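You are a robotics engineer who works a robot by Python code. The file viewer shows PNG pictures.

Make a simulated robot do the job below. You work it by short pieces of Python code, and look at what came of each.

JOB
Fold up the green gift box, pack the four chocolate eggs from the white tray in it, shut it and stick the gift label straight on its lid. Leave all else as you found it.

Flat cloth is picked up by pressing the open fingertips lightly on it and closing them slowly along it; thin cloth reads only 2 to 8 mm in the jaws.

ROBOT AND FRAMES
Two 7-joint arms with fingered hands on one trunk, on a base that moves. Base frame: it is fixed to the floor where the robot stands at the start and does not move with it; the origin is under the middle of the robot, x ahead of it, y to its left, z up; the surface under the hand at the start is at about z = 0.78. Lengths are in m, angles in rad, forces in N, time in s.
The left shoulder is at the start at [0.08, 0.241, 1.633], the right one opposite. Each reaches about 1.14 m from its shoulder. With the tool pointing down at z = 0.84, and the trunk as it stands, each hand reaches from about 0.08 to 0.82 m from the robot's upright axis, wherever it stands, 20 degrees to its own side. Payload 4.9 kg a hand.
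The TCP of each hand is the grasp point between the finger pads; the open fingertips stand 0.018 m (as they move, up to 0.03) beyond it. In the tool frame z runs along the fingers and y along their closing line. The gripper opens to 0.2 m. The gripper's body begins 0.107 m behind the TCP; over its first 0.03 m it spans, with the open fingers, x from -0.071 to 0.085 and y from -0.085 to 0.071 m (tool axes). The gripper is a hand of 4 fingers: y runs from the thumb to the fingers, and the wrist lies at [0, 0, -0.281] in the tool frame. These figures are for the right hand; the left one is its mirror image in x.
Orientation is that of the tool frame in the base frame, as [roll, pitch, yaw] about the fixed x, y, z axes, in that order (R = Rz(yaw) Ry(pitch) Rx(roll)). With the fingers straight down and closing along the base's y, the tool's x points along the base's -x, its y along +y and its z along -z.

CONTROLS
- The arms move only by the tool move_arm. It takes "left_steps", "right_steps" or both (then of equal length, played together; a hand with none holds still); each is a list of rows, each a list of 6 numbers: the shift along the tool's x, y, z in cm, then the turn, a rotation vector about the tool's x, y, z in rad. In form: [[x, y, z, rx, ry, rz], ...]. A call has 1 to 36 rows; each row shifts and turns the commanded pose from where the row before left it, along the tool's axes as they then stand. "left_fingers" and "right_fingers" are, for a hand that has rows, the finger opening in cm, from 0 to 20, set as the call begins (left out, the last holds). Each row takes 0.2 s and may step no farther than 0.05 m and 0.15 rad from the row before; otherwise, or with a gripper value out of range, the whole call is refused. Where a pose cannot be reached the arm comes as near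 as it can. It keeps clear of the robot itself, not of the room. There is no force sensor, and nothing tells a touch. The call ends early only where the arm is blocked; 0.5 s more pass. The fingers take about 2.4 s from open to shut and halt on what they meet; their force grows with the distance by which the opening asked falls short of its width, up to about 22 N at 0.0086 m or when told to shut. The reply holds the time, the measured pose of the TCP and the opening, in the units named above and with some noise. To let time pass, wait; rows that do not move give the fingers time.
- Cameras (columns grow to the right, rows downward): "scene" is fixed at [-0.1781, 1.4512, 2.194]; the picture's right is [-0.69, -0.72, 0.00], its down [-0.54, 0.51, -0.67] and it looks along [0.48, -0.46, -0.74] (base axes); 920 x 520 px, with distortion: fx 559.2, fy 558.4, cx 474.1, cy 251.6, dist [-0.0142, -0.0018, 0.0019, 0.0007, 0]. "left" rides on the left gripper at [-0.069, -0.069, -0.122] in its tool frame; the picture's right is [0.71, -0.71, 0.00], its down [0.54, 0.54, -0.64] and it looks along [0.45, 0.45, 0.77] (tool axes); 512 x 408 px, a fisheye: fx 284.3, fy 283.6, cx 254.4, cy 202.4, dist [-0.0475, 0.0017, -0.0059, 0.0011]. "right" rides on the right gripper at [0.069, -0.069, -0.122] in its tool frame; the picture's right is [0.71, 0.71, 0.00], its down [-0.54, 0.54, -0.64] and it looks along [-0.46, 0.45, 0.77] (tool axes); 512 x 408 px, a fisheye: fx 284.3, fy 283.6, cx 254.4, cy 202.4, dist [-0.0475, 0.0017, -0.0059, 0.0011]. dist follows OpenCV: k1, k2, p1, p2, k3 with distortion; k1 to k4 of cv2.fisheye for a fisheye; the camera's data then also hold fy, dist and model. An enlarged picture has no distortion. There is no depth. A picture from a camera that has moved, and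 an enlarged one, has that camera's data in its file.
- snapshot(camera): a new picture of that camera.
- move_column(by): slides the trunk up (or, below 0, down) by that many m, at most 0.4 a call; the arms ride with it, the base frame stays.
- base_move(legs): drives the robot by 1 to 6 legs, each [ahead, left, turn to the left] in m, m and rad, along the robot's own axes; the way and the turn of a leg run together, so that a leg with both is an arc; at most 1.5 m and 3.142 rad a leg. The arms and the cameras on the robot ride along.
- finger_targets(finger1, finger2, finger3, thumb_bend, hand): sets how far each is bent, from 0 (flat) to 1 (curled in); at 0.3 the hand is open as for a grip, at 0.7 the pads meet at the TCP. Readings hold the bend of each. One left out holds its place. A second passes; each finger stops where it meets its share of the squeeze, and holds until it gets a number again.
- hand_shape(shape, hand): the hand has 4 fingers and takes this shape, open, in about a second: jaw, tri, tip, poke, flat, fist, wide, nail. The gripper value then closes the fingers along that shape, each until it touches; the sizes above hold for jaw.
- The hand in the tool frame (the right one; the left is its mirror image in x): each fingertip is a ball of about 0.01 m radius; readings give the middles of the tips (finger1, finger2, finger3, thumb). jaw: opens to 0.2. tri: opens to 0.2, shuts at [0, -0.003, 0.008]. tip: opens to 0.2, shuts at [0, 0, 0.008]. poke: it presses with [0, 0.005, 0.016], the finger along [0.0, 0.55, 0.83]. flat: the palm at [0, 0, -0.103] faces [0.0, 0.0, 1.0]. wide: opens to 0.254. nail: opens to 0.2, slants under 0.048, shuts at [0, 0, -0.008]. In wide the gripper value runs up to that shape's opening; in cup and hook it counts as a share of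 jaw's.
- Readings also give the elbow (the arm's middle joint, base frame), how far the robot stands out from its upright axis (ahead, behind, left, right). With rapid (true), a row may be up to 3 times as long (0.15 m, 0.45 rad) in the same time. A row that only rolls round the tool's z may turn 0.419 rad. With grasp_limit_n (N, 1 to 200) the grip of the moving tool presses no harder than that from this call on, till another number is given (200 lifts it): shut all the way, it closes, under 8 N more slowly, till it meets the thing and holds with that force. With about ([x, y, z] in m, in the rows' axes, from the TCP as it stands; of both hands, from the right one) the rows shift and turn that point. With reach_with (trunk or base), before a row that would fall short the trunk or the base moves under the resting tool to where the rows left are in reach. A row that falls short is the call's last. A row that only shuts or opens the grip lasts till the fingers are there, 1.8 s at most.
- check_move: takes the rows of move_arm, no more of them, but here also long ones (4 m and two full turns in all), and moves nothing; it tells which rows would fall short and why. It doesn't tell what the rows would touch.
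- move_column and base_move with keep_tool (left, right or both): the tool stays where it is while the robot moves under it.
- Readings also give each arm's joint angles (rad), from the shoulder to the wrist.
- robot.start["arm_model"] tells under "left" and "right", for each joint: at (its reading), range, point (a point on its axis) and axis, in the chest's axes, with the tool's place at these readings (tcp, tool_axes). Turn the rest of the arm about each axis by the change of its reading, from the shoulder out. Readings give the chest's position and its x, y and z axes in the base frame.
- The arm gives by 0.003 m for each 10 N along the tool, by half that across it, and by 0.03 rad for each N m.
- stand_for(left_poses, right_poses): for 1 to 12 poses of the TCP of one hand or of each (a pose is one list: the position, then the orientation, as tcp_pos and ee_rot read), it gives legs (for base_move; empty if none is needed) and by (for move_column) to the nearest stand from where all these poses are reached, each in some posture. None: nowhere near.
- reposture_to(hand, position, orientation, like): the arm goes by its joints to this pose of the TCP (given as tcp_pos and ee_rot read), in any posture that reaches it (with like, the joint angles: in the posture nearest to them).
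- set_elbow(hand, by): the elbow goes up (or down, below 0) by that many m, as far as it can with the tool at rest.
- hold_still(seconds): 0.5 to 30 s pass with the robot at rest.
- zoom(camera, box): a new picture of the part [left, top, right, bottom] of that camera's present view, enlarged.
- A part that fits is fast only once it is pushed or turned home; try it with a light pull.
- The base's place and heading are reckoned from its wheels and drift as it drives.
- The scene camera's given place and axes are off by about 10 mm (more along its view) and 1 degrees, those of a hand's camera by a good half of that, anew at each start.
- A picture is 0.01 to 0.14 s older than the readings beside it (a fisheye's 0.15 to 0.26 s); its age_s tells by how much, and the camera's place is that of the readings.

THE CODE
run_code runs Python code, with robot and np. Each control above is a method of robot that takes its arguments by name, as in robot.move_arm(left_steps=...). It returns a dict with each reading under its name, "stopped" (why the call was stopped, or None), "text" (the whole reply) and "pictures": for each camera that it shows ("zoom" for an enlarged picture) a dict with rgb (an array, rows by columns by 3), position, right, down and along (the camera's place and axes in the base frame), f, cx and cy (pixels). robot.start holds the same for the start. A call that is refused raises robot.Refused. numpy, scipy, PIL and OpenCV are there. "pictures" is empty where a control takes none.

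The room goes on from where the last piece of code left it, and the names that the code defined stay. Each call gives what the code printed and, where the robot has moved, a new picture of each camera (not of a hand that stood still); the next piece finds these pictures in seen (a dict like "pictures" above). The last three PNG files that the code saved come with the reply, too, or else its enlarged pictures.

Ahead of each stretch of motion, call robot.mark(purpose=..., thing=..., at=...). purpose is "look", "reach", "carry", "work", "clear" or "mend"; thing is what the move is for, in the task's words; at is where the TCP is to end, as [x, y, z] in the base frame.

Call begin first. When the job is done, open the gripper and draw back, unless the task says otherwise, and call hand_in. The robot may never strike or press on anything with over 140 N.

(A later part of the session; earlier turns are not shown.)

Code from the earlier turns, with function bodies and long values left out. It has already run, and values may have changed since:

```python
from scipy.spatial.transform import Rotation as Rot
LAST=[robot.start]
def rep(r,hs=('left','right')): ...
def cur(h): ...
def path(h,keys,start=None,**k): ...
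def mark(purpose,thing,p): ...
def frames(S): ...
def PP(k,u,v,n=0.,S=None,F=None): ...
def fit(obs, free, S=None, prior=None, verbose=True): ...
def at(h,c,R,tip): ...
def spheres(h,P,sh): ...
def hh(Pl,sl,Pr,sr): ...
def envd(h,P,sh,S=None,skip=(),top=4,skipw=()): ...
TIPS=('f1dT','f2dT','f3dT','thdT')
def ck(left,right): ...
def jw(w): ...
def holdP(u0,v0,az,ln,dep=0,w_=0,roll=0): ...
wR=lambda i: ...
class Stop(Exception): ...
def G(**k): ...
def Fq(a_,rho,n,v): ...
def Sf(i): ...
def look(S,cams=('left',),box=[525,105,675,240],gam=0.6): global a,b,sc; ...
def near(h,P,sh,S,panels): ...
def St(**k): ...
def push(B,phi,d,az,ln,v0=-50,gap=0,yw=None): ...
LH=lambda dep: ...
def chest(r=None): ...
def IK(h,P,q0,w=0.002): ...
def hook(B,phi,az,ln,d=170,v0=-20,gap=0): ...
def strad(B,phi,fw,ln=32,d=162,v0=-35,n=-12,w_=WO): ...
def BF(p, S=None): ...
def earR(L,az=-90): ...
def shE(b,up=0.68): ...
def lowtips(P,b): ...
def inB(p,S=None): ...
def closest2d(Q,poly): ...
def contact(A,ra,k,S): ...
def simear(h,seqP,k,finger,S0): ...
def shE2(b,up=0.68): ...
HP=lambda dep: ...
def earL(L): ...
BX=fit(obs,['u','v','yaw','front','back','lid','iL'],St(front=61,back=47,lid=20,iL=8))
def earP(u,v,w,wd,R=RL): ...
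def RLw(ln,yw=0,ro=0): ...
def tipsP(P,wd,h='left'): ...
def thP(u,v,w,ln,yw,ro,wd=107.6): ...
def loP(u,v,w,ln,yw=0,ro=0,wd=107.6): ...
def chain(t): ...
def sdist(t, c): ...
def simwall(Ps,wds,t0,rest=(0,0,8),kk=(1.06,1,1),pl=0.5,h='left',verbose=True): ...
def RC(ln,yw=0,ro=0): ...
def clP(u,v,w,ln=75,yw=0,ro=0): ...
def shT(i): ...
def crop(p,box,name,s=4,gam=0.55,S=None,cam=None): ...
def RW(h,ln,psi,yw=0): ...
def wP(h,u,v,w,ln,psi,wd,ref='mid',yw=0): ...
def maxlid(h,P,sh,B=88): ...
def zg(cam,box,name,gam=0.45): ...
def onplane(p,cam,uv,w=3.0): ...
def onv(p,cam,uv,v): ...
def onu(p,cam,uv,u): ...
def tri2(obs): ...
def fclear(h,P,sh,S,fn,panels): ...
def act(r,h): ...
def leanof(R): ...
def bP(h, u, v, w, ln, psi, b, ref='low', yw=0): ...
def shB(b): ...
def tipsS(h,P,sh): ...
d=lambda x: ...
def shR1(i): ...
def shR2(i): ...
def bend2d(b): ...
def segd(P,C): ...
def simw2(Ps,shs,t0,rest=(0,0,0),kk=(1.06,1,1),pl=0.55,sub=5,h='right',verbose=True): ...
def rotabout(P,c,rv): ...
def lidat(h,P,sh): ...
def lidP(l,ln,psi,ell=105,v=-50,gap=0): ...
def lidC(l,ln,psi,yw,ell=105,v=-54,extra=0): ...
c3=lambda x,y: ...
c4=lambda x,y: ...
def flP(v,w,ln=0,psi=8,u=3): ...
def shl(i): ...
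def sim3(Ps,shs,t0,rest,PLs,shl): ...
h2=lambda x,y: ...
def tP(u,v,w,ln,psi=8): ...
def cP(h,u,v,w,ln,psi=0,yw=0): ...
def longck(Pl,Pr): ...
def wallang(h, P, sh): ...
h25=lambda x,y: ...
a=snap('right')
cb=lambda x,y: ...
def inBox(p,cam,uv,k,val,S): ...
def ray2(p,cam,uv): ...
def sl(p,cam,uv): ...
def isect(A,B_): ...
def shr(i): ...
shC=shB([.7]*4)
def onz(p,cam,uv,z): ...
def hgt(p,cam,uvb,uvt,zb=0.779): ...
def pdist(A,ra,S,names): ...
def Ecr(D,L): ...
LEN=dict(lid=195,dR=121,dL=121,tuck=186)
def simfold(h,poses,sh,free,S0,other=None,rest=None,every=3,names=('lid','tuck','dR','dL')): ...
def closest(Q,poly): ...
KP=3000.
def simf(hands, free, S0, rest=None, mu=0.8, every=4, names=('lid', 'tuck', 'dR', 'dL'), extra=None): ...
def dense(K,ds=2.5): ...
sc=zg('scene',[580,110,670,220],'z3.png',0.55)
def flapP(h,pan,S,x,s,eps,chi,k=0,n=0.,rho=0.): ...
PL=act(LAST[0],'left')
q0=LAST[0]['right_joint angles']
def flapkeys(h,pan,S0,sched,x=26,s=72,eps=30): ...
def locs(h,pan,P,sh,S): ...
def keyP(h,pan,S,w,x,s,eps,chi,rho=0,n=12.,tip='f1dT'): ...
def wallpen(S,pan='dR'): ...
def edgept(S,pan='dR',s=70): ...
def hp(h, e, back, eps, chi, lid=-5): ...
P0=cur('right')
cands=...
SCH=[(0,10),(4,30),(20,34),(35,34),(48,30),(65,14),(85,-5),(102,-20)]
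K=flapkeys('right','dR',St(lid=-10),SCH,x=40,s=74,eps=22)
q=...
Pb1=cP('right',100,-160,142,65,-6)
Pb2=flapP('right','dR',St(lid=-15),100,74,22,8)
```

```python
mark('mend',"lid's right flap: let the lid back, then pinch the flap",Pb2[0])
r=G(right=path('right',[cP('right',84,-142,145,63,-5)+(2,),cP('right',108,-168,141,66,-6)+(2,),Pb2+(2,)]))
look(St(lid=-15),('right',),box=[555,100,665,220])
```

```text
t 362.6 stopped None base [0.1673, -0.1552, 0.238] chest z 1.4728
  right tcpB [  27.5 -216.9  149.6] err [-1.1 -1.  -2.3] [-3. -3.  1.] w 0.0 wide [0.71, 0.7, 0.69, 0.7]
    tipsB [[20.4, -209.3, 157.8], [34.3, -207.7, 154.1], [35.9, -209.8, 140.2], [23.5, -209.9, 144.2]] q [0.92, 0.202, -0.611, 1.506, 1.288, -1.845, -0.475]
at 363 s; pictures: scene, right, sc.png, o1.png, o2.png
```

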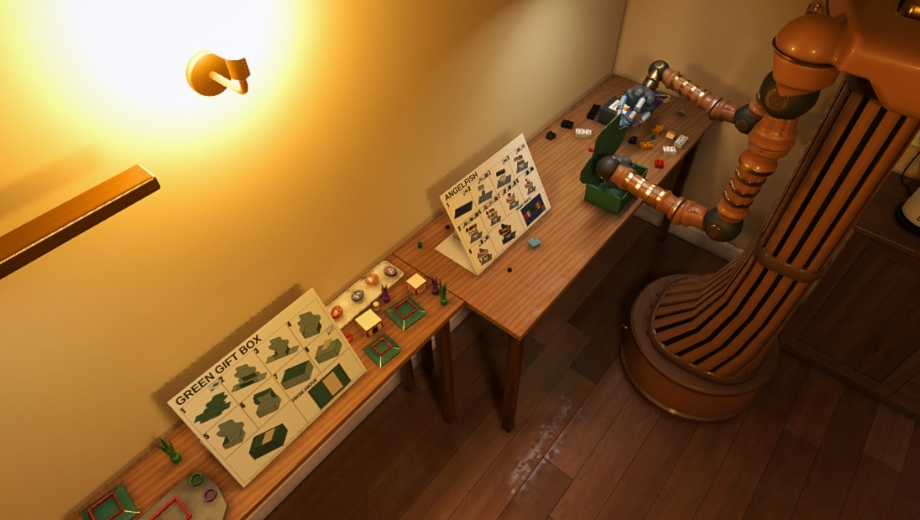

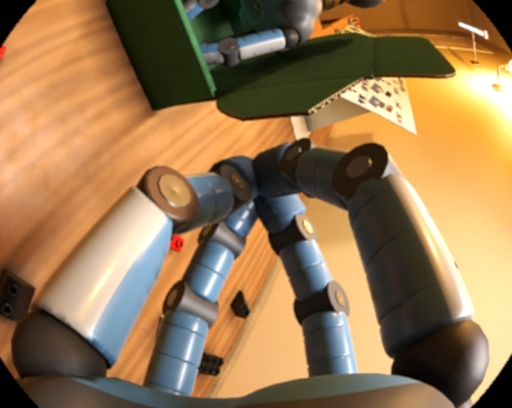

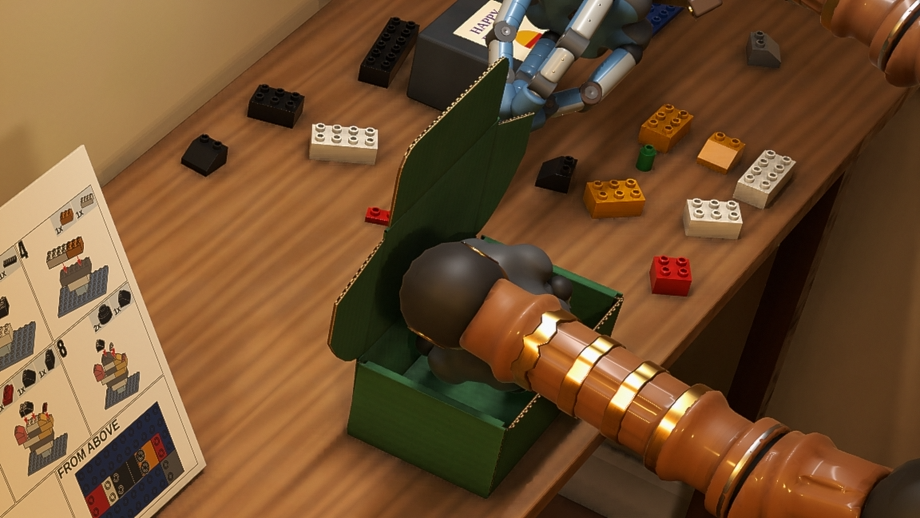

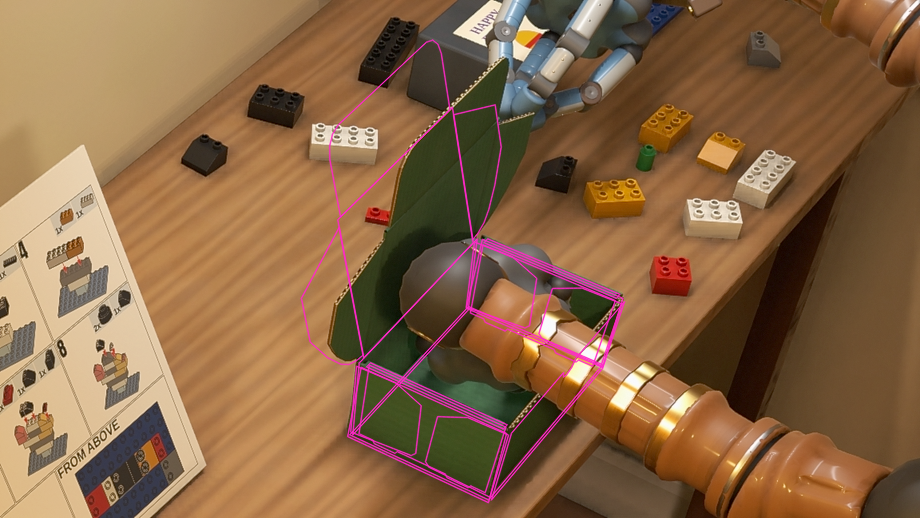

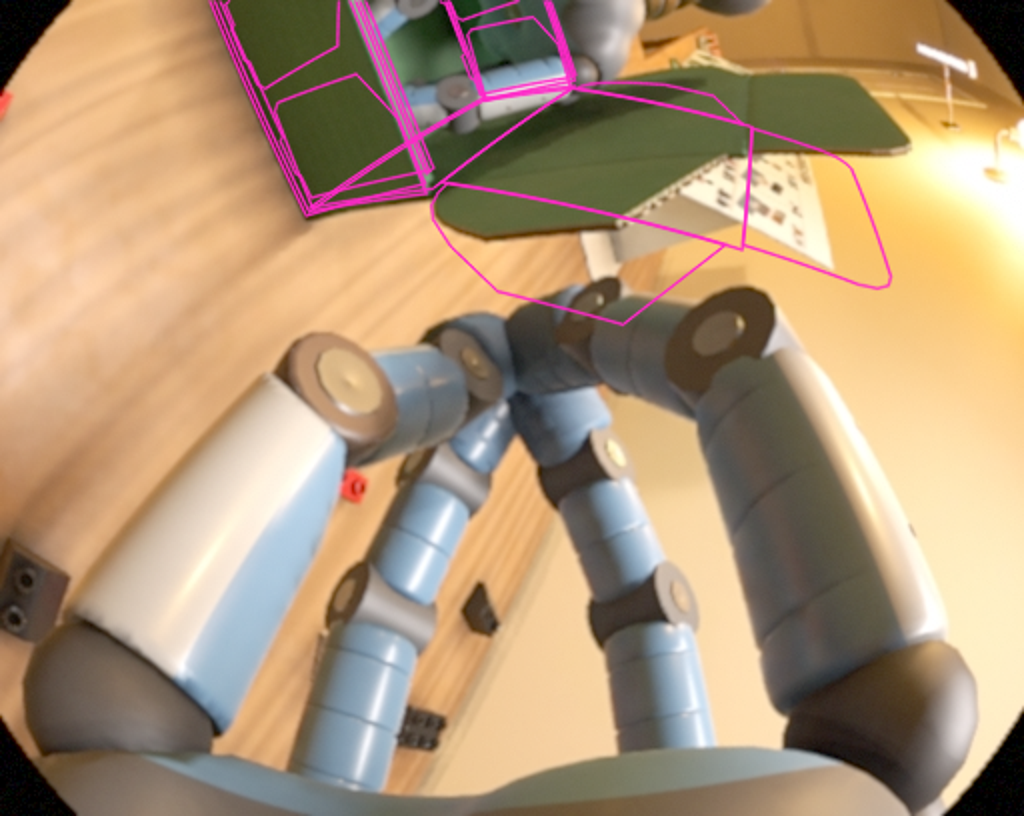

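```python
obs=[('scene',sc,(347,431),'oL',(67.5,108,-1.5)),('scene',sc,(488,497),'oL',(-67.5,108,-1.5)),('scene',sc,(510,428),'front',(-143.5,105,0)),('scene',sc,(622,297),'front',(-143.5,-105,0)),
('scene',sc,(534,113),'dR',(243,-166.5,1.5)),('scene',sc,(335,305),'dL',(243,166.5,0)),('scene',sc,(330,345),'dL',(202,166.5,0)),
('right',a,(310,112),'dR',(243,-166.5,1.5)),('right',a,(244,119),'dR',(202,-166.5,1.5)),('right',a,(373,77),'lid',(276,-97.5,1.5)),('right',a,(153,110),'oR',(67.5,-108,-1.5)),('right',a,(213,98),'oR',(67.5,-186.5,-1.5))]
S1=fit(obs,['u','v','yaw','back','lid','dR'],St(lid=8))
S2=fit(obs[7:],['u','v','lid'],S1)
look(S1,('right',),box=[555,100,665,220])
```

```text
{'u': -57.3, 'v': -10.0, 'yaw': -2.4, 'back': 85.4, 'lid': 3.9, 'dR': 4.3} res [1.9 1.3 0.6 1.3 1.7 0.8 0.5 1.9 2.4 0.3 1.8 1.6]
{'u': -56.4, 'v': -8.0, 'lid': 3.8} res [1.2 1.4 0.7 1.8 1.5]
at 363 s; pictures: sc.png, o1.png, o2.png
```

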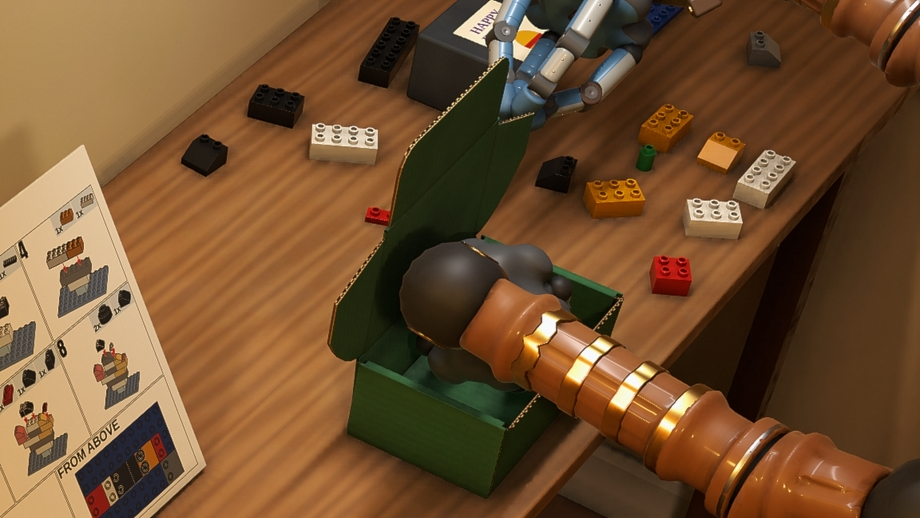

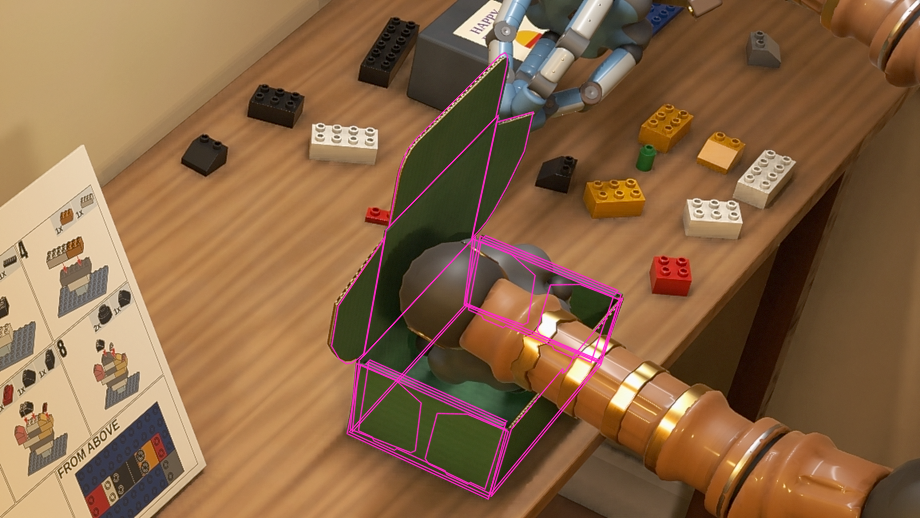

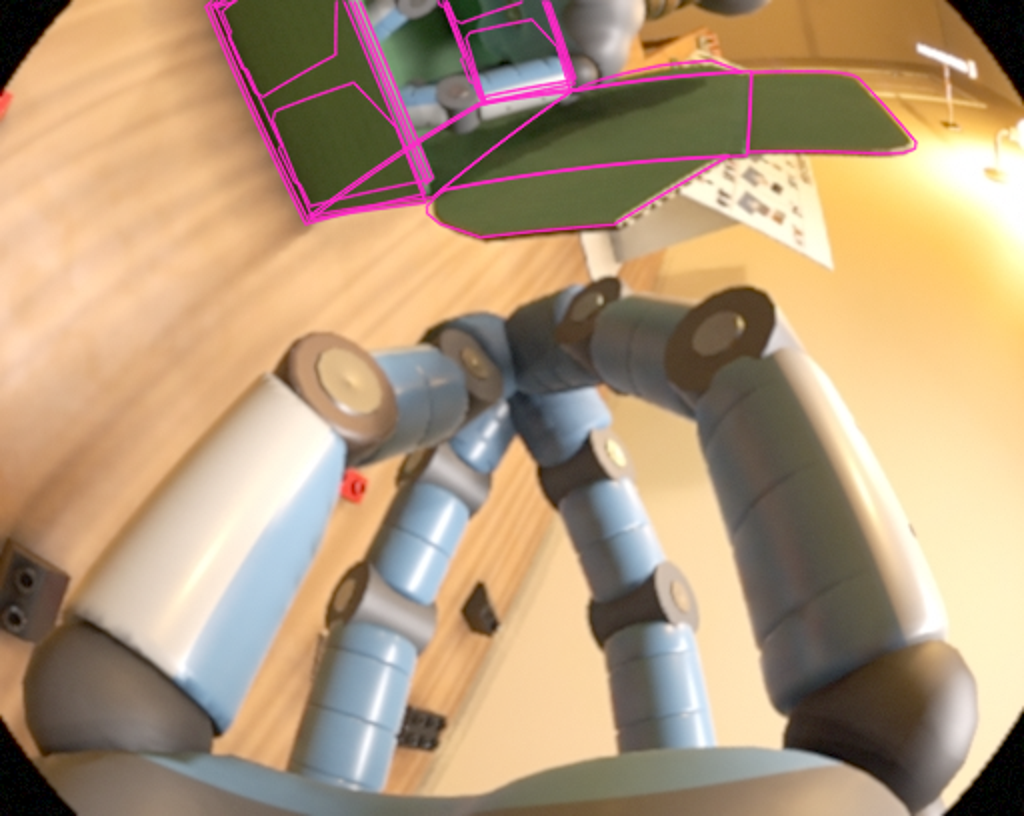

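```python
BX.update(u=-57.0,v=-8.5,yaw=-2.4,back=85.4,lid=4.0,dR=4.0)
Pa=flapP('right','dR',BX,92,74,22,8); Pg=flapP('right','dR',BX,40,74,22,8)
pa=path('right',[Pa+(2,),Pg+(3,)])
print([envd('right',P,jw(45),top=1) for P in pa],hh(PL,shC,Pg,jw(45)))
mark('reach',"lid's right flap",Pg[0])
r=G(right=pa,rf=4.5,quiet=True)
r=G(right=[Pg],rf=0)
look(BX,('right',),box=[555,100,665,220])
```

```text
[[(4.7, 'f1dT', 'dR')], [(13.7, 'f1dT', 'dR')], [(10.8, 'f1dT', 'dR')], [(10.8, 'f1dT', 'dR')], [(10.8, 'f2dT', 'dR')]] (69.5, 'f2p', 'thdT')
t 366.4 stopped None base [0.1674, -0.1552, 0.238] chest z 1.4728
  right tcpB [   5.7 -156.7  155.2] err [-0.4 -0.8 -1.1] [-0. -2. -1.] w 0.0087 wide [0.7, 0.7, 0.7, 0.68]
    tipsB [[-1.0, -145.7, 159.3], [16.6, -149.9, 161.1], [14.3, -155.3, 146.2], [-1.1, -150.9, 144.8]] q [0.949, -0.049, -0.581, 1.747, 1.173, -1.728, -0.75]
at 366 s; pictures: scene, right, sc.png, o1.png, o2.png
```

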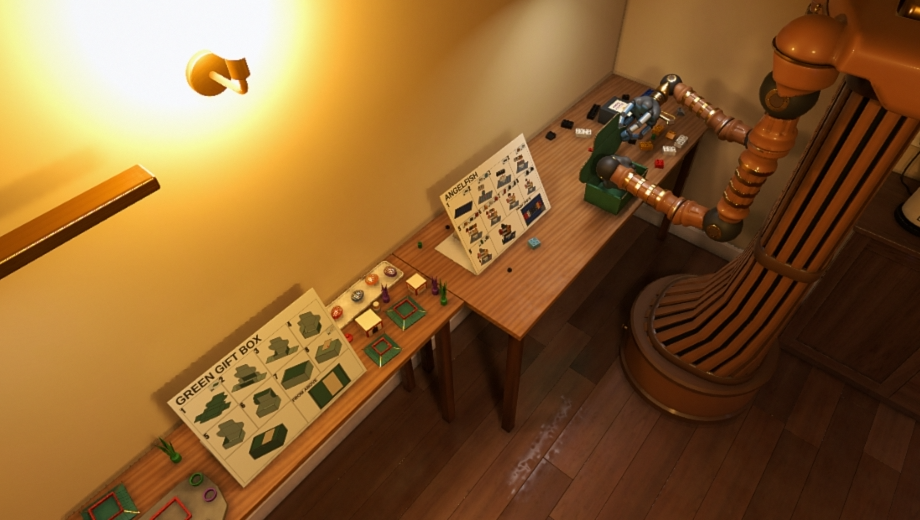

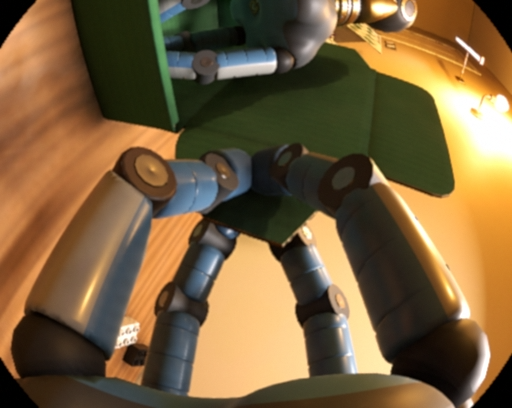

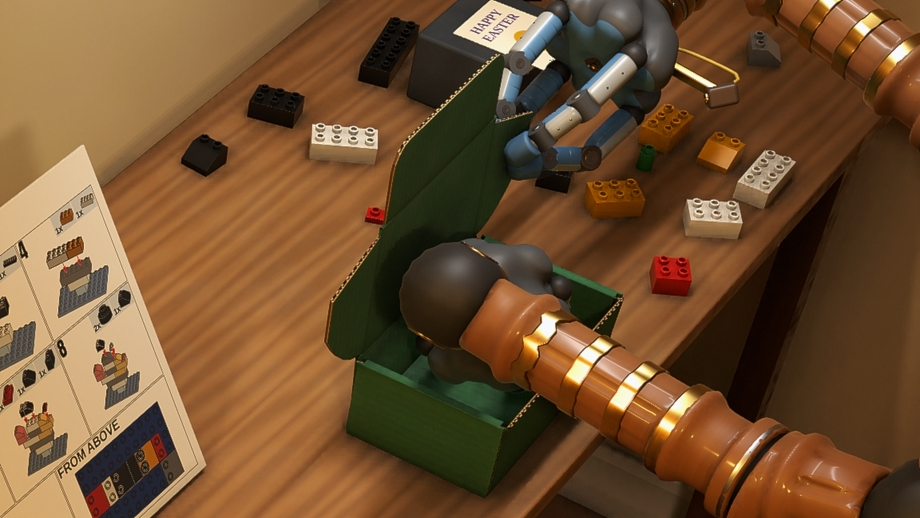

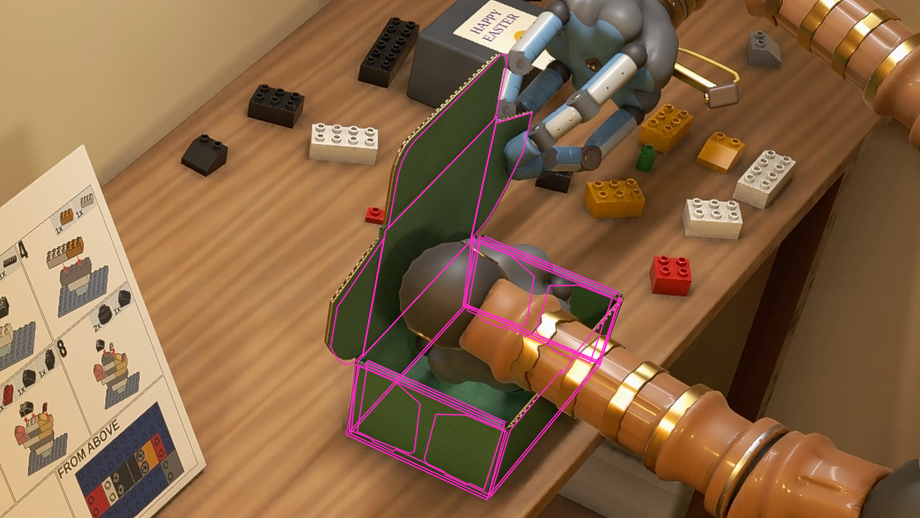

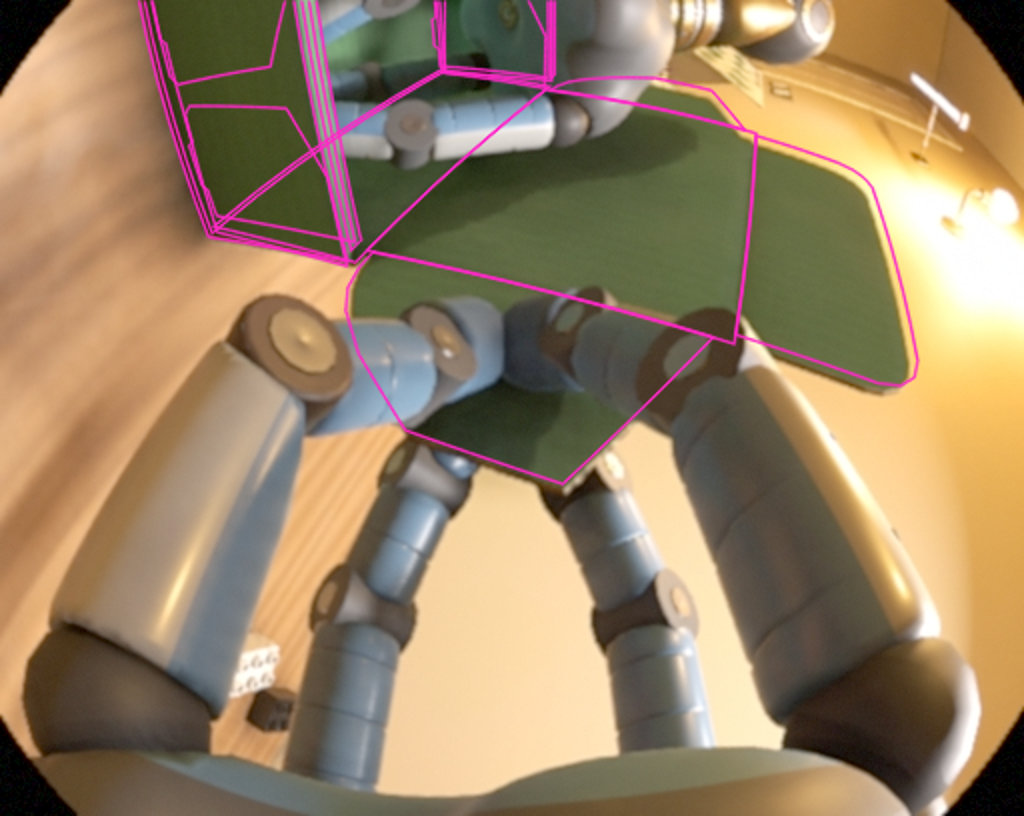

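```python
def fk_(h,pan,lid,th,chi,x=40,s=74,eps=22): return flapP(h,pan,St(lid=lid,**{pan:th}),x,s,eps,chi)
K1=[fk_('right','dR',-6,7,30)+(3,),fk_('right','dR',-12,20,34)+(3,),fk_('right','dR',-14,35,34)+(2,),fk_('right','dR',-14,50,28)+(2,)]
K2=[fk_('right','dR',-14,68,11,eps=24)+(2,),fk_('right','dR',-14,86,-6,eps=27)+(2,),fk_('right','dR',-14,102,-20,eps=30)+(2,)]
print(ck(None,path('right',K1+K2)),[hh(PL,shC,k[:2],jw(16))[0] for k in K1+K2])
mark('work',"fold in the lid's right flap",K2[-1][0])
r=G(right=path('right',K1)); rep(r,('left',))
look(St(lid=-14,dR=50),('right',),box=[555,100,665,220])
```

```text
every row is in reach [73.5, 69.1, 61.7, 53.6, 46.0, 31.2, 18.5]
t 370.7 stopped None base [0.1674, -0.1553, 0.238] chest z 1.4734
  right tcpB [  -2.3 -133.9  164.8] err [-1.5  1.8  0.5] [9. 5. 6.] w 0.0088 wide [0.7, 0.69, 0.7, 0.68]
    tipsB [[5.1, -124.3, 164.4], [11.4, -140.9, 167.2], [1.7, -142.4, 154.7], [-5.0, -126.5, 153.6]] q [0.161, -0.421, -0.314, 2.257, -0.01, -0.99, 0.541]
t 370.7 stopped None base [0.1674, -0.1553, 0.238] chest z 1.4734
  left tcpB [-53.1 -87.1  25.3] err [ 2.7 -1.   1.6] [-5. -5. -1.] w 0.0002 wide [0.7, 0.68, 0.69, 0.7]
    tipsB [[-56.4, -98.1, 24.2], [-43.0, -99.0, 23.9], [-46.3, -90.3, 14.0], [-59.4, -89.5, 15.5]] q [-0.248, -0.061, 0.024, 1.642, 0.845, -1.391, -0.646]
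at 371 s; pictures: scene, right, sc.png, o1.png, o2.png
```

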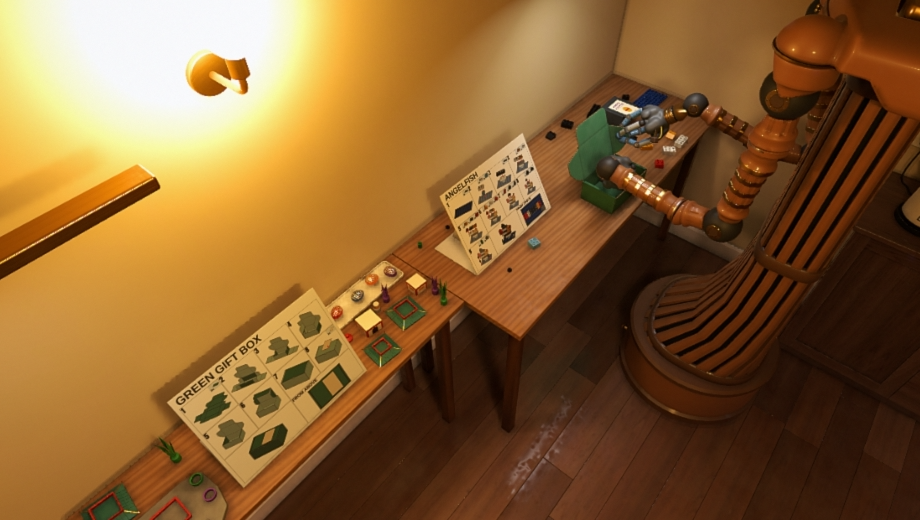

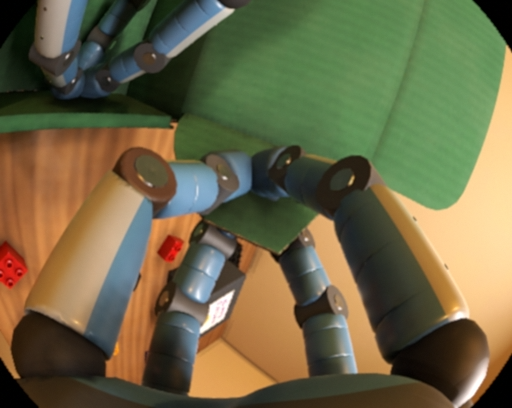

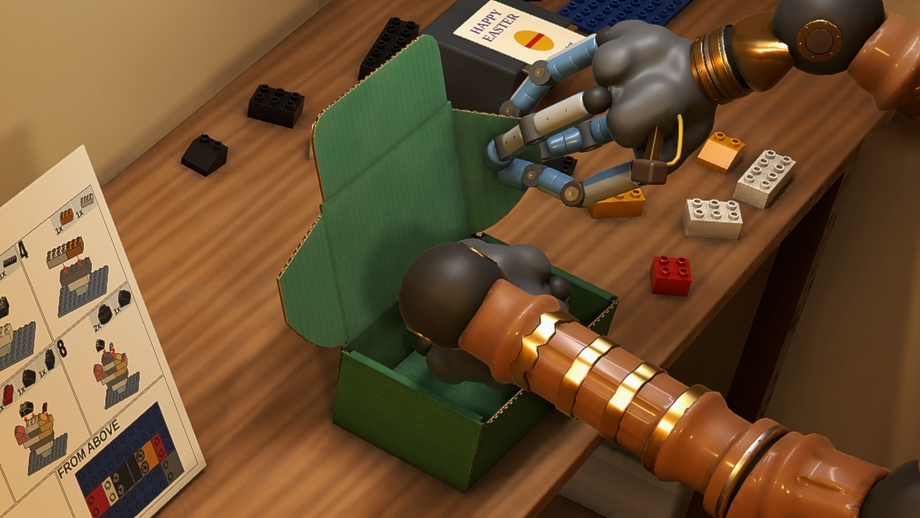

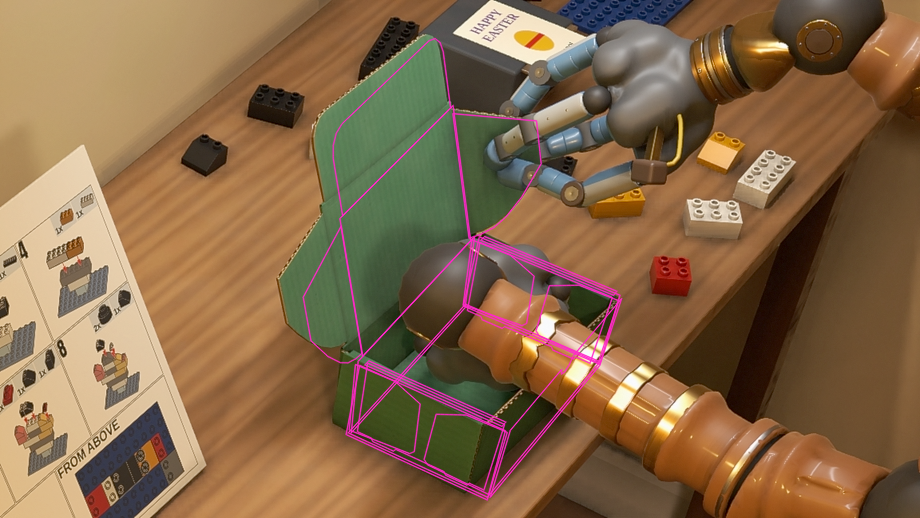

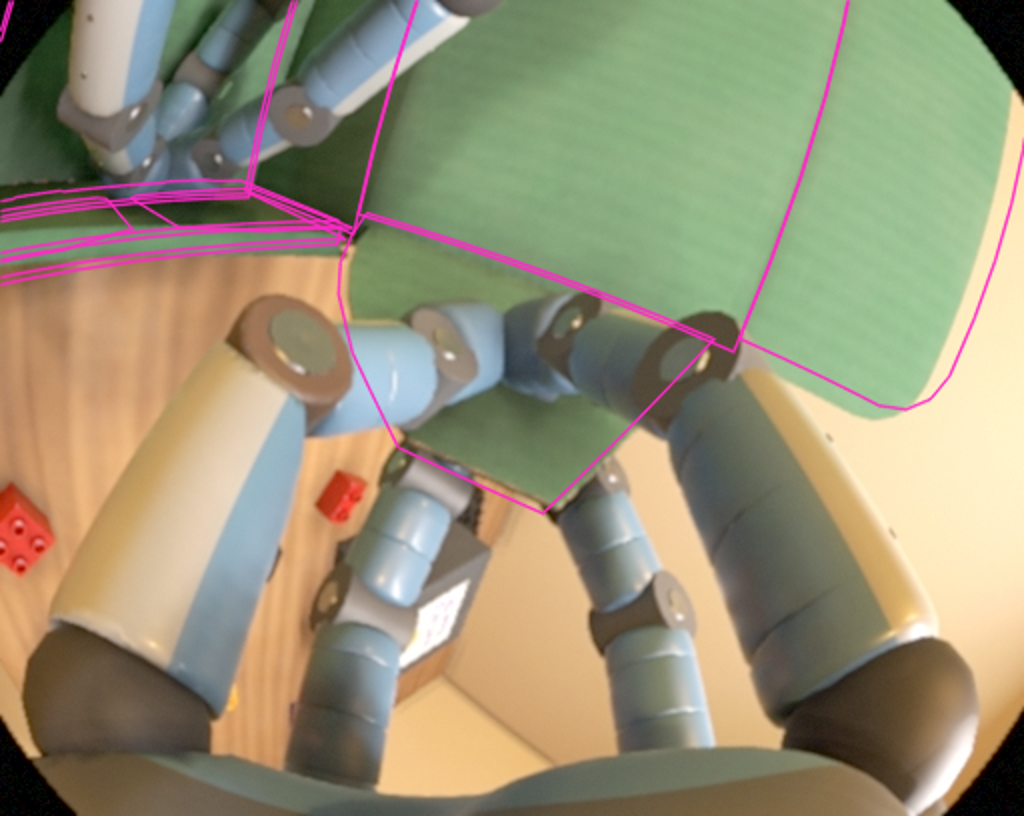

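```python
obs=[('scene',sc,(333,421),'oL',(67.5,108,-1.5)),('scene',sc,(465,492),'oL',(-67.5,108,-1.5)),('scene',sc,(485,423),'front',(-143.5,105,0)),('scene',sc,(617,299),'front',(-143.5,-105,0)),
('scene',sc,(278,280),'dL',(243,166.5,1.5)),('scene',sc,(287,323),'dL',(202,166.5,1.5)),('scene',sc,(322,205),'lid',(276,97.5,1.5)),('scene',sc,(450,102),'lid',(276,-97.5,1.5)),
('right',a,(277,253),'dR',(243,-166.5,1.5)),('right',a,(203,216),'dR',(202,-166.5,1.5)),('right',a,(173,127),'oR',(67.5,-186.5,-1.5))]
S1=fit(obs,['u','v','yaw','lid','dR'],St(lid=-14,dR=50))
print(envd('left',act(LAST[0],'left'),shC,S1,top=6))
L_,D_,na_=locs('right','dR',act(LAST[0],'right'),jw(12),S1); print([L_[na_.index(n)].round(0) for n in TIPS])
look(S1,('right',),box=[555,100,665,220])
```

```text
{'u': -47.4, 'v': -8.9, 'yaw': -6.9, 'lid': -16.6, 'dR': 59.7} res [2.2 1.4 0.6 1.9 1.2 1.8 1.3 2.4 0.7 1.2 2.3]
[(-2.5, 'palm', 'front'), (-0.9, 'f1d', 'iR'), (-0.2, 'thd', 'base'), (2.6, 'f1d', 'eFR'), (2.8, 'thd', 'table'), (5.0, 'f2dT', 'eBR')]
[array([34., 14., 80.]), array([38., -8., 85.]), array([ 47., -11.,  64.]), array([43., 11., 60.])]
at 371 s; pictures: sc.png, o1.png, o2.png
```

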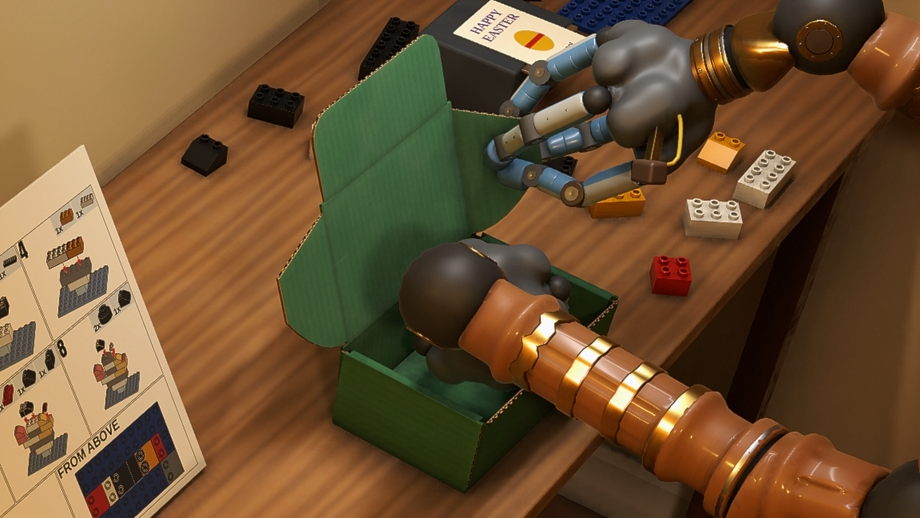

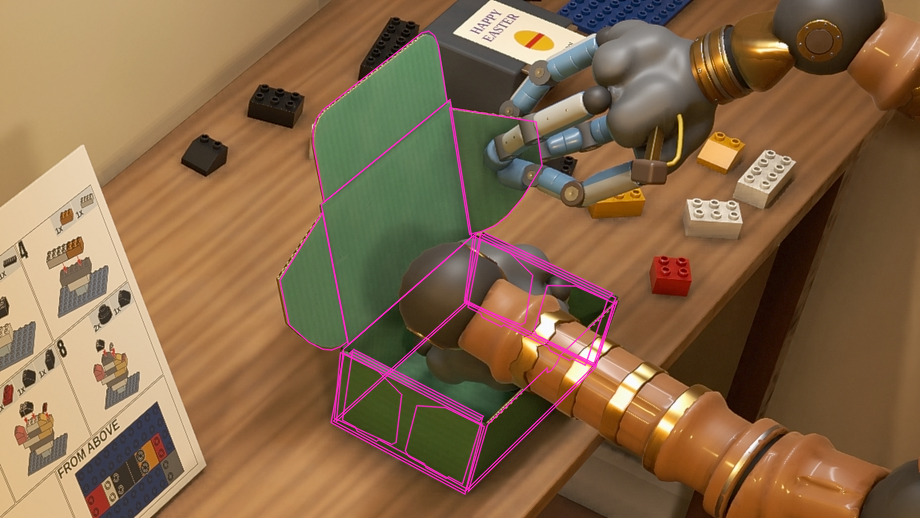

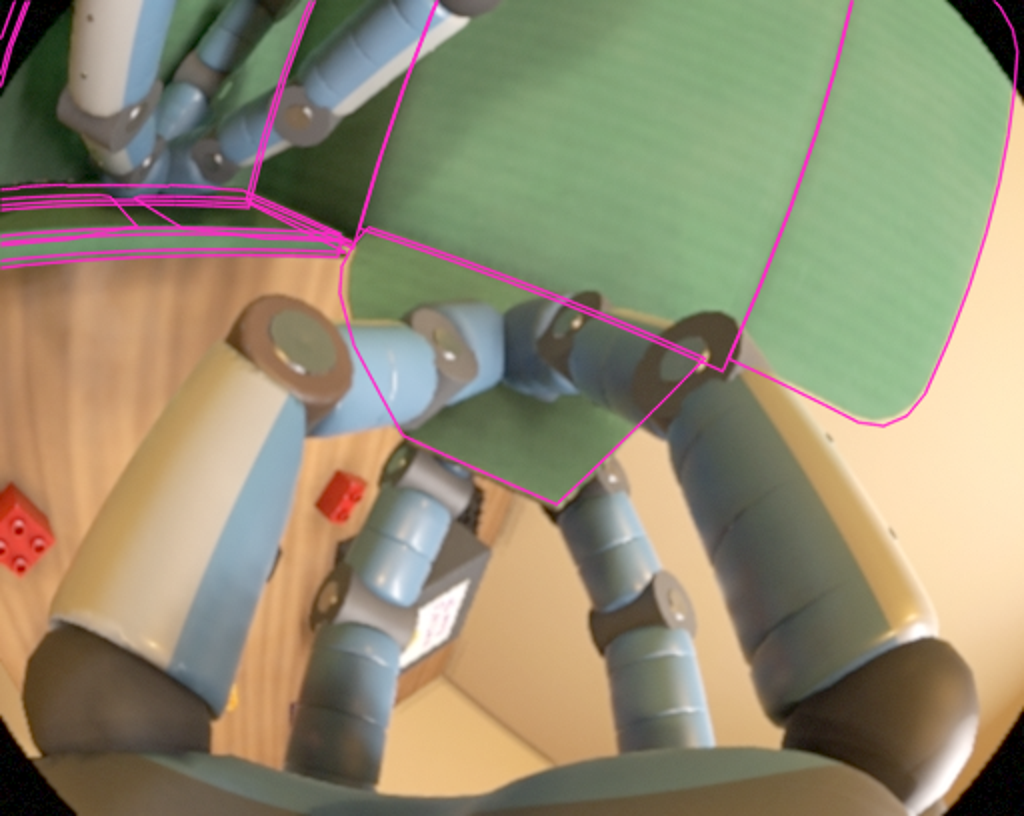

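```python
BX.update(u=-47.4,v=-8.9,yaw=-6.9,lid=-16.6,dR=59.7)
K2=[fk_('right','dR',-17,75,6,x=41,s=73,eps=24)+(2,),fk_('right','dR',-17,90,-8,x=41,s=73,eps=27)+(1,),fk_('right','dR',-17,104,-20,x=41,s=73,eps=30)+(2,)]
PL=act(LAST[0],'left'); print(ck(None,path('right',K2)),[hh(PL,shC,k[:2],jw(16)) for k in K2],[inB(k[0]).round(0) for k in K2],inB(cur('right')[0]))
r=G(right=path('right',K2)); rep(r,('left',))
look(St(dR=104),('right',),box=[555,100,665,220])
```

```text
every row is in reach [(37.6, 'palm', 'thp'), (26.0, 'palm', 'thp'), (16.8, 'palm', 'thp')] [array([  57., -109.,  167.]), array([ 56., -98., 168.]), array([ 58., -88., 168.])] [  61.4169195  -120.30819448  164.31158889]
t 372.2 stopped None base [0.1673, -0.1553, 0.238] chest z 1.4727
  right tcpB [   0.4 -107.4  166.7] err [ 1.2 -3.9 -1.3] [-15.  -8. -12.] w 0.0091 wide [0.7, 0.7, 0.7, 0.68]
    tipsB [[10.8, -100.7, 166.3], [8.8, -116.3, 167.1], [-1.4, -114.0, 157.1], [-0.2, -97.2, 157.6]] q [0.248, -0.278, -0.6, 2.225, -0.349, -1.328, 1.264]
t 372.2 stopped None base [0.1673, -0.1553, 0.238] chest z 1.4727
  left tcpB [-53.9 -86.2  25.2] err [ 2.  -0.1  1.5] [-2. -4. -2.] w 0.0002 wide [0.7, 0.68, 0.69, 0.7]
    tipsB [[-57.1, -97.2, 24.0], [-43.4, -99.1, 22.7], [-47.0, -89.4, 13.9], [-60.1, -88.5, 15.4]] q [-0.248, -0.063, 0.024, 1.648, 0.843, -1.393, -0.642]
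at 372 s; pictures: scene, right, sc.png, o1.png, o2.png
```

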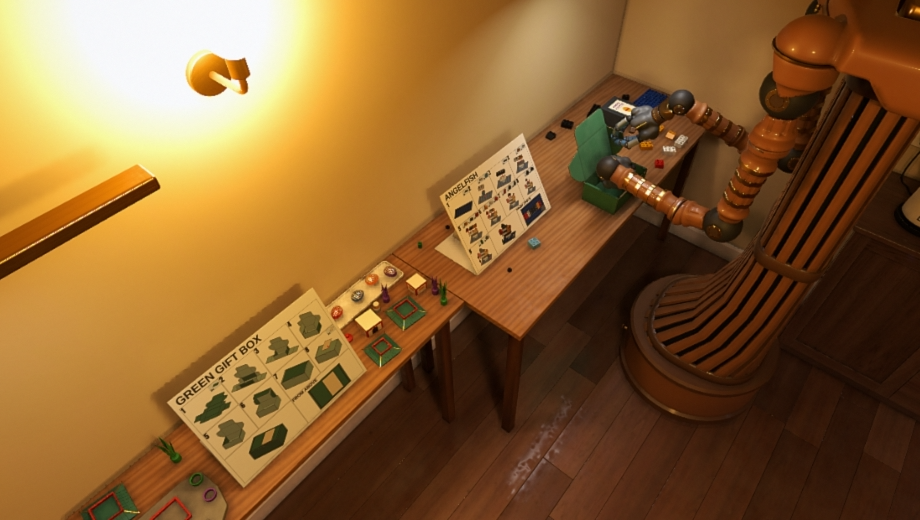

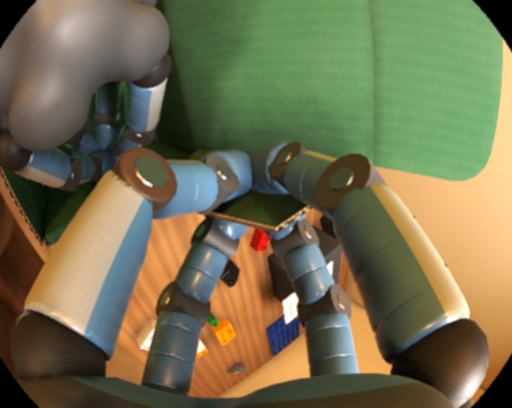

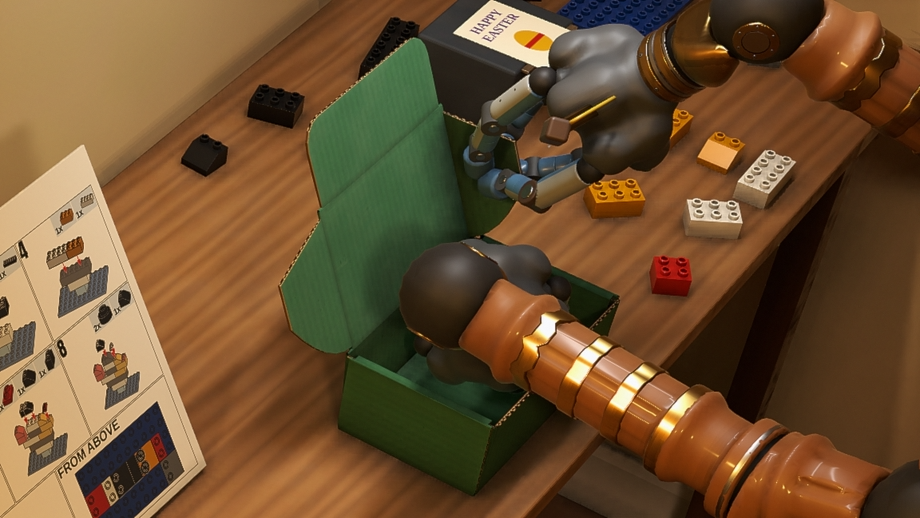

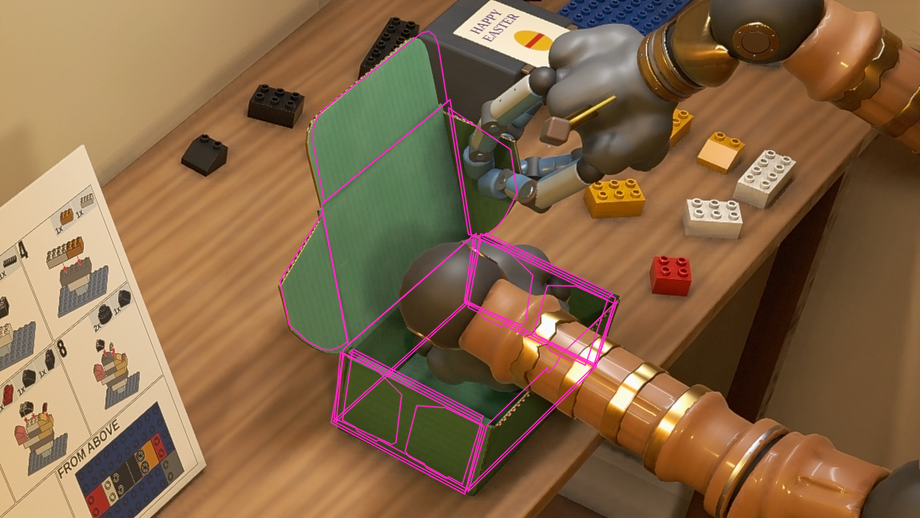

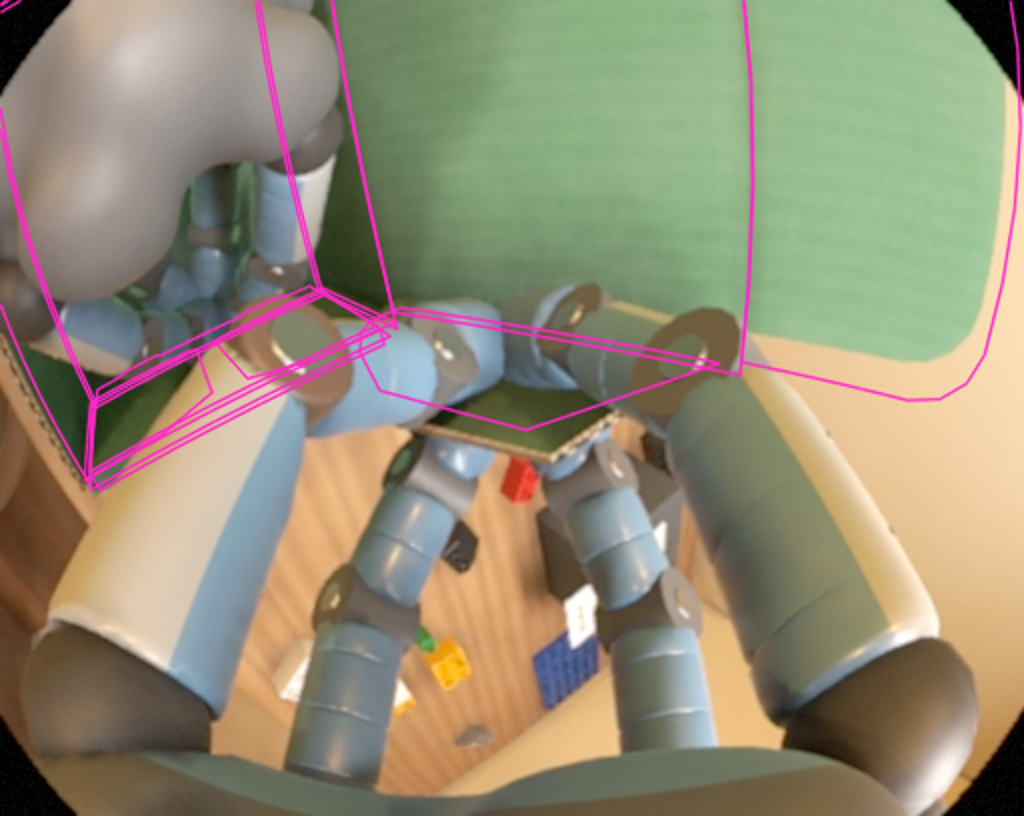

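```python
obs=[('scene',sc,(338,427),'oL',(67.5,108,-1.5)),('scene',sc,(475,495),'oL',(-67.5,108,-1.5)),('scene',sc,(493,426),'front',(-143.5,105,0)),('scene',sc,(618,298),'front',(-143.5,-105,0)),
('scene',sc,(281,283),'dL',(243,166.5,1.5)),('scene',sc,(291,328),'dL',(202,166.5,1.5)),('scene',sc,(320,209),'lid',(276,97.5,1.5)),('scene',sc,(441,104),'lid',(276,-97.5,1.5)),
('right',a,(277,230),'dR',(243,-166.5,0)),('right',a,(204,213),'dR',(202,-166.5,0)),('right',a,(45,243),'front',(-143.5,-105,0))]
S1=fit(obs,['u','v','yaw','lid','dR'],St(lid=-14,dR=90))
BX.update({k:S1[k] for k in ('u','v','yaw','lid','dR')})
L_,D_,na_=locs('right','dR',act(LAST[0],'right'),jw(12),S1); print([L_[na_.index(n)].round(0) for n in TIPS])
for th,chi,eps in ((90,-5,30),(102,2,32),(102,2,38),(102,10,40)):
    P=fk_('right','dR',BX['lid'],th,chi,x=41,s=73,eps=eps); print(th,chi,eps,inB(P[0]).round(0),hh(PL,shC,P,jw(12)),envd('right',P,jw(12),St(dR=th),skipw=('dR',),top=1),ck(None,path('right',[P+(2,)])))
print(inB(cur('right')[0]).round(0))
```

```text
{'u': -51.1, 'v': -9.5, 'yaw': -5.2, 'lid': -20.0, 'dR': 96.1} res [1.3 1.4 1.3 0.9 1.7 1.8 2.1 2.9 0.6 1.5 2.1]
[array([37., 11., 82.]), array([ 35., -12.,  79.]), array([45., -9., 59.]), array([47., 13., 62.])]
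90 -5 30 [ 61. -98. 169.] (30.0, 'palm', 'thp') [(24.1, 'f1dT', 'lid')] every row is in reach
102 2 32 [ 63. -87. 169.] (9.1, 'palm', 'thp') [(19.6, 'f1dT', 'lid')] every row is in reach
102 2 38 [ 63. -87. 169.] (14.9, 'palm', 'thp') [(18.1, 'f1d', 'lid')] every row is in reach
102 10 40 [ 64. -87. 169.] (12.7, 'palm', 'thp') [(15.8, 'f1m', 'lid')] every row is in reach
[ 59. -89. 168.]
at 372 s; pictures: scene
```

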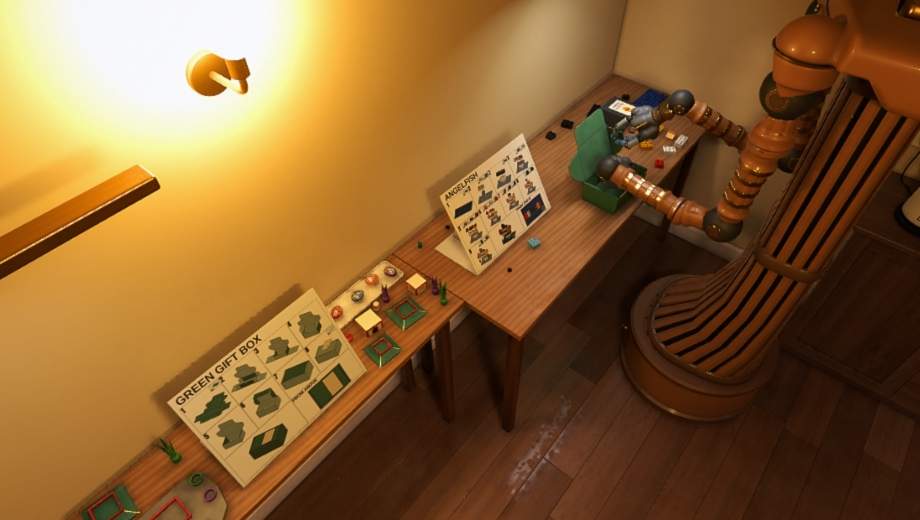

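```python
def tk(lid,th,chi,k,x=42,s=40,eps=10): return flapP('right','tuck',St(lid=lid,tuck=th),x,s,eps,chi,k)
q0=LAST[0]['right_joint angles']; Rn=cur('right')[1]
for k in (0,1,2,3):
    q=q0; print('k',k,'turn from now',np.degrees(np.linalg.norm(Rot.from_matrix(tk(-10,0,15,k)[1]@Rn.T).as_rotvec())).round())
    for lid,th,chi in ((-10,0,15),(-25,30,22),(-32,65,15),(-35,98,10)):
        S=St(lid=lid,tuck=th,dR=45); P=tk(lid,th,chi,k); q,e1,e2,el=IK('right',P,q)
        print('   ',th,inB(P[0]).round(0),q,e1,hh(PL,shC,P,jw(12)),envd('right',P,jw(12),S,skipw=('tuck',),top=1))
```

```text
k 0 turn from now 97.0
    0 [116. -41. 255.] [ 0.48  0.6  -0.99  1.87  0.71 -2.    0.19] 0.0 (104.7, 'palm', 'f1dT') [(27.8, 'thdT', 'lid')]
    30 [134. -41. 243.] [ 0.67  0.45 -1.22  2.06  0.32 -1.78  0.1 ] 0.0 (100.2, 'palm', 'f1m') [(25.7, 'thdT', 'lid')]
    65 [126. -41. 227.] [ 1.06  0.52 -1.83  2.17 -0.03 -1.44  0.26] 0.0 (69.9, 'palm', 'f1p') [(26.7, 'thdT', 'lid')]
    98 [113. -41. 205.] [ 1.15  0.65 -2.27  2.08 -0.67 -1.22  0.68] 0.0 (18.5, 'f1p', 'cam') [(24.2, 'thdT', 'lid')]
k 1 turn from now 38.0
    0 [116. -41. 255.] [ 0.48  0.6  -0.99  1.87  0.71 -2.    1.76] 0.0 (104.7, 'palm', 'thdT') [(27.8, 'f3dT', 'lid')]
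    30 [134. -41. 243.] [ 0.67  0.45 -1.22  2.06  0.32 -1.78  1.67] 0.0 (100.2, 'palm', 'thm') [(25.7, 'f3dT', 'lid')]
    65 [126. -41. 227.] [ 1.06  0.52 -1.83  2.17 -0.03 -1.44  1.83] 0.0 (69.9, 'palm', 'thp') [(26.7, 'f3dT', 'lid')]
    98 [113. -41. 205.] [ 1.15  0.65 -2.27  2.08 -0.67 -1.22  2.25] 0.0 (19.4, 'palm', 'thp') [(24.2, 'f3dT', 'lid')]
k 2 turn from now 95.0
    0 [116. -41. 255.] [ 1.86 -1.06 -1.57  1.93 -0.93 -1.77  1.93] 15.6 (104.7, 'palm', 'f3dT') [(27.8, 'f2dT', 'lid')]
    30 [134. -41. 243.] [ 1.71 -0.97 -1.47  2.06 -0.66 -1.51  1.91] 0.0 (100.2, 'palm', 'f3m') [(25.7, 'f2dT', 'lid')]
    65 [126. -41. 227.] [ 1.38 -0.85 -1.22  2.17 -0.32 -1.12  1.87] 0.0 (69.9, 'palm', 'f3p') [(26.7, 'f2dT', 'lid')]
    98 [113. -41. 205.] [ 0.92 -0.69 -0.88  2.08  0.07 -0.48  1.83] 0.0 (19.4, 'palm', 'f3p') [(24.2, 'f2dT', 'lid')]
k 3 turn from now 179.0
    0 [116. -41. 255.] [ 1.86 -1.14 -1.39  2.1  -0.84 -1.72  2.99] 58.1 (104.7, 'palm', 'f2dT') [(27.8, 'f1dT', 'lid')]
    30 [134. -41. 243.] [ 1.8  -1.14 -1.26  2.13 -0.53 -1.45  2.99] 35.4 (100.2, 'palm', 'f2m') [(25.7, 'f1dT', 'lid')]
    65 [126. -41. 227.] [ 1.55 -1.14 -1.08  2.18 -0.22 -1.03  2.99] 6.8 (69.9, 'palm', 'f2p') [(26.7, 'f1dT', 'lid')]
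    98 [113. -41. 205.] [ 1.12 -0.85 -0.88  2.08  0.35 -0.53  2.94] 0.0 (19.4, 'palm', 'f2p') [(24.2, 'f1dT', 'lid')]
at 372 s; pictures: none, as the robot has not moved
```

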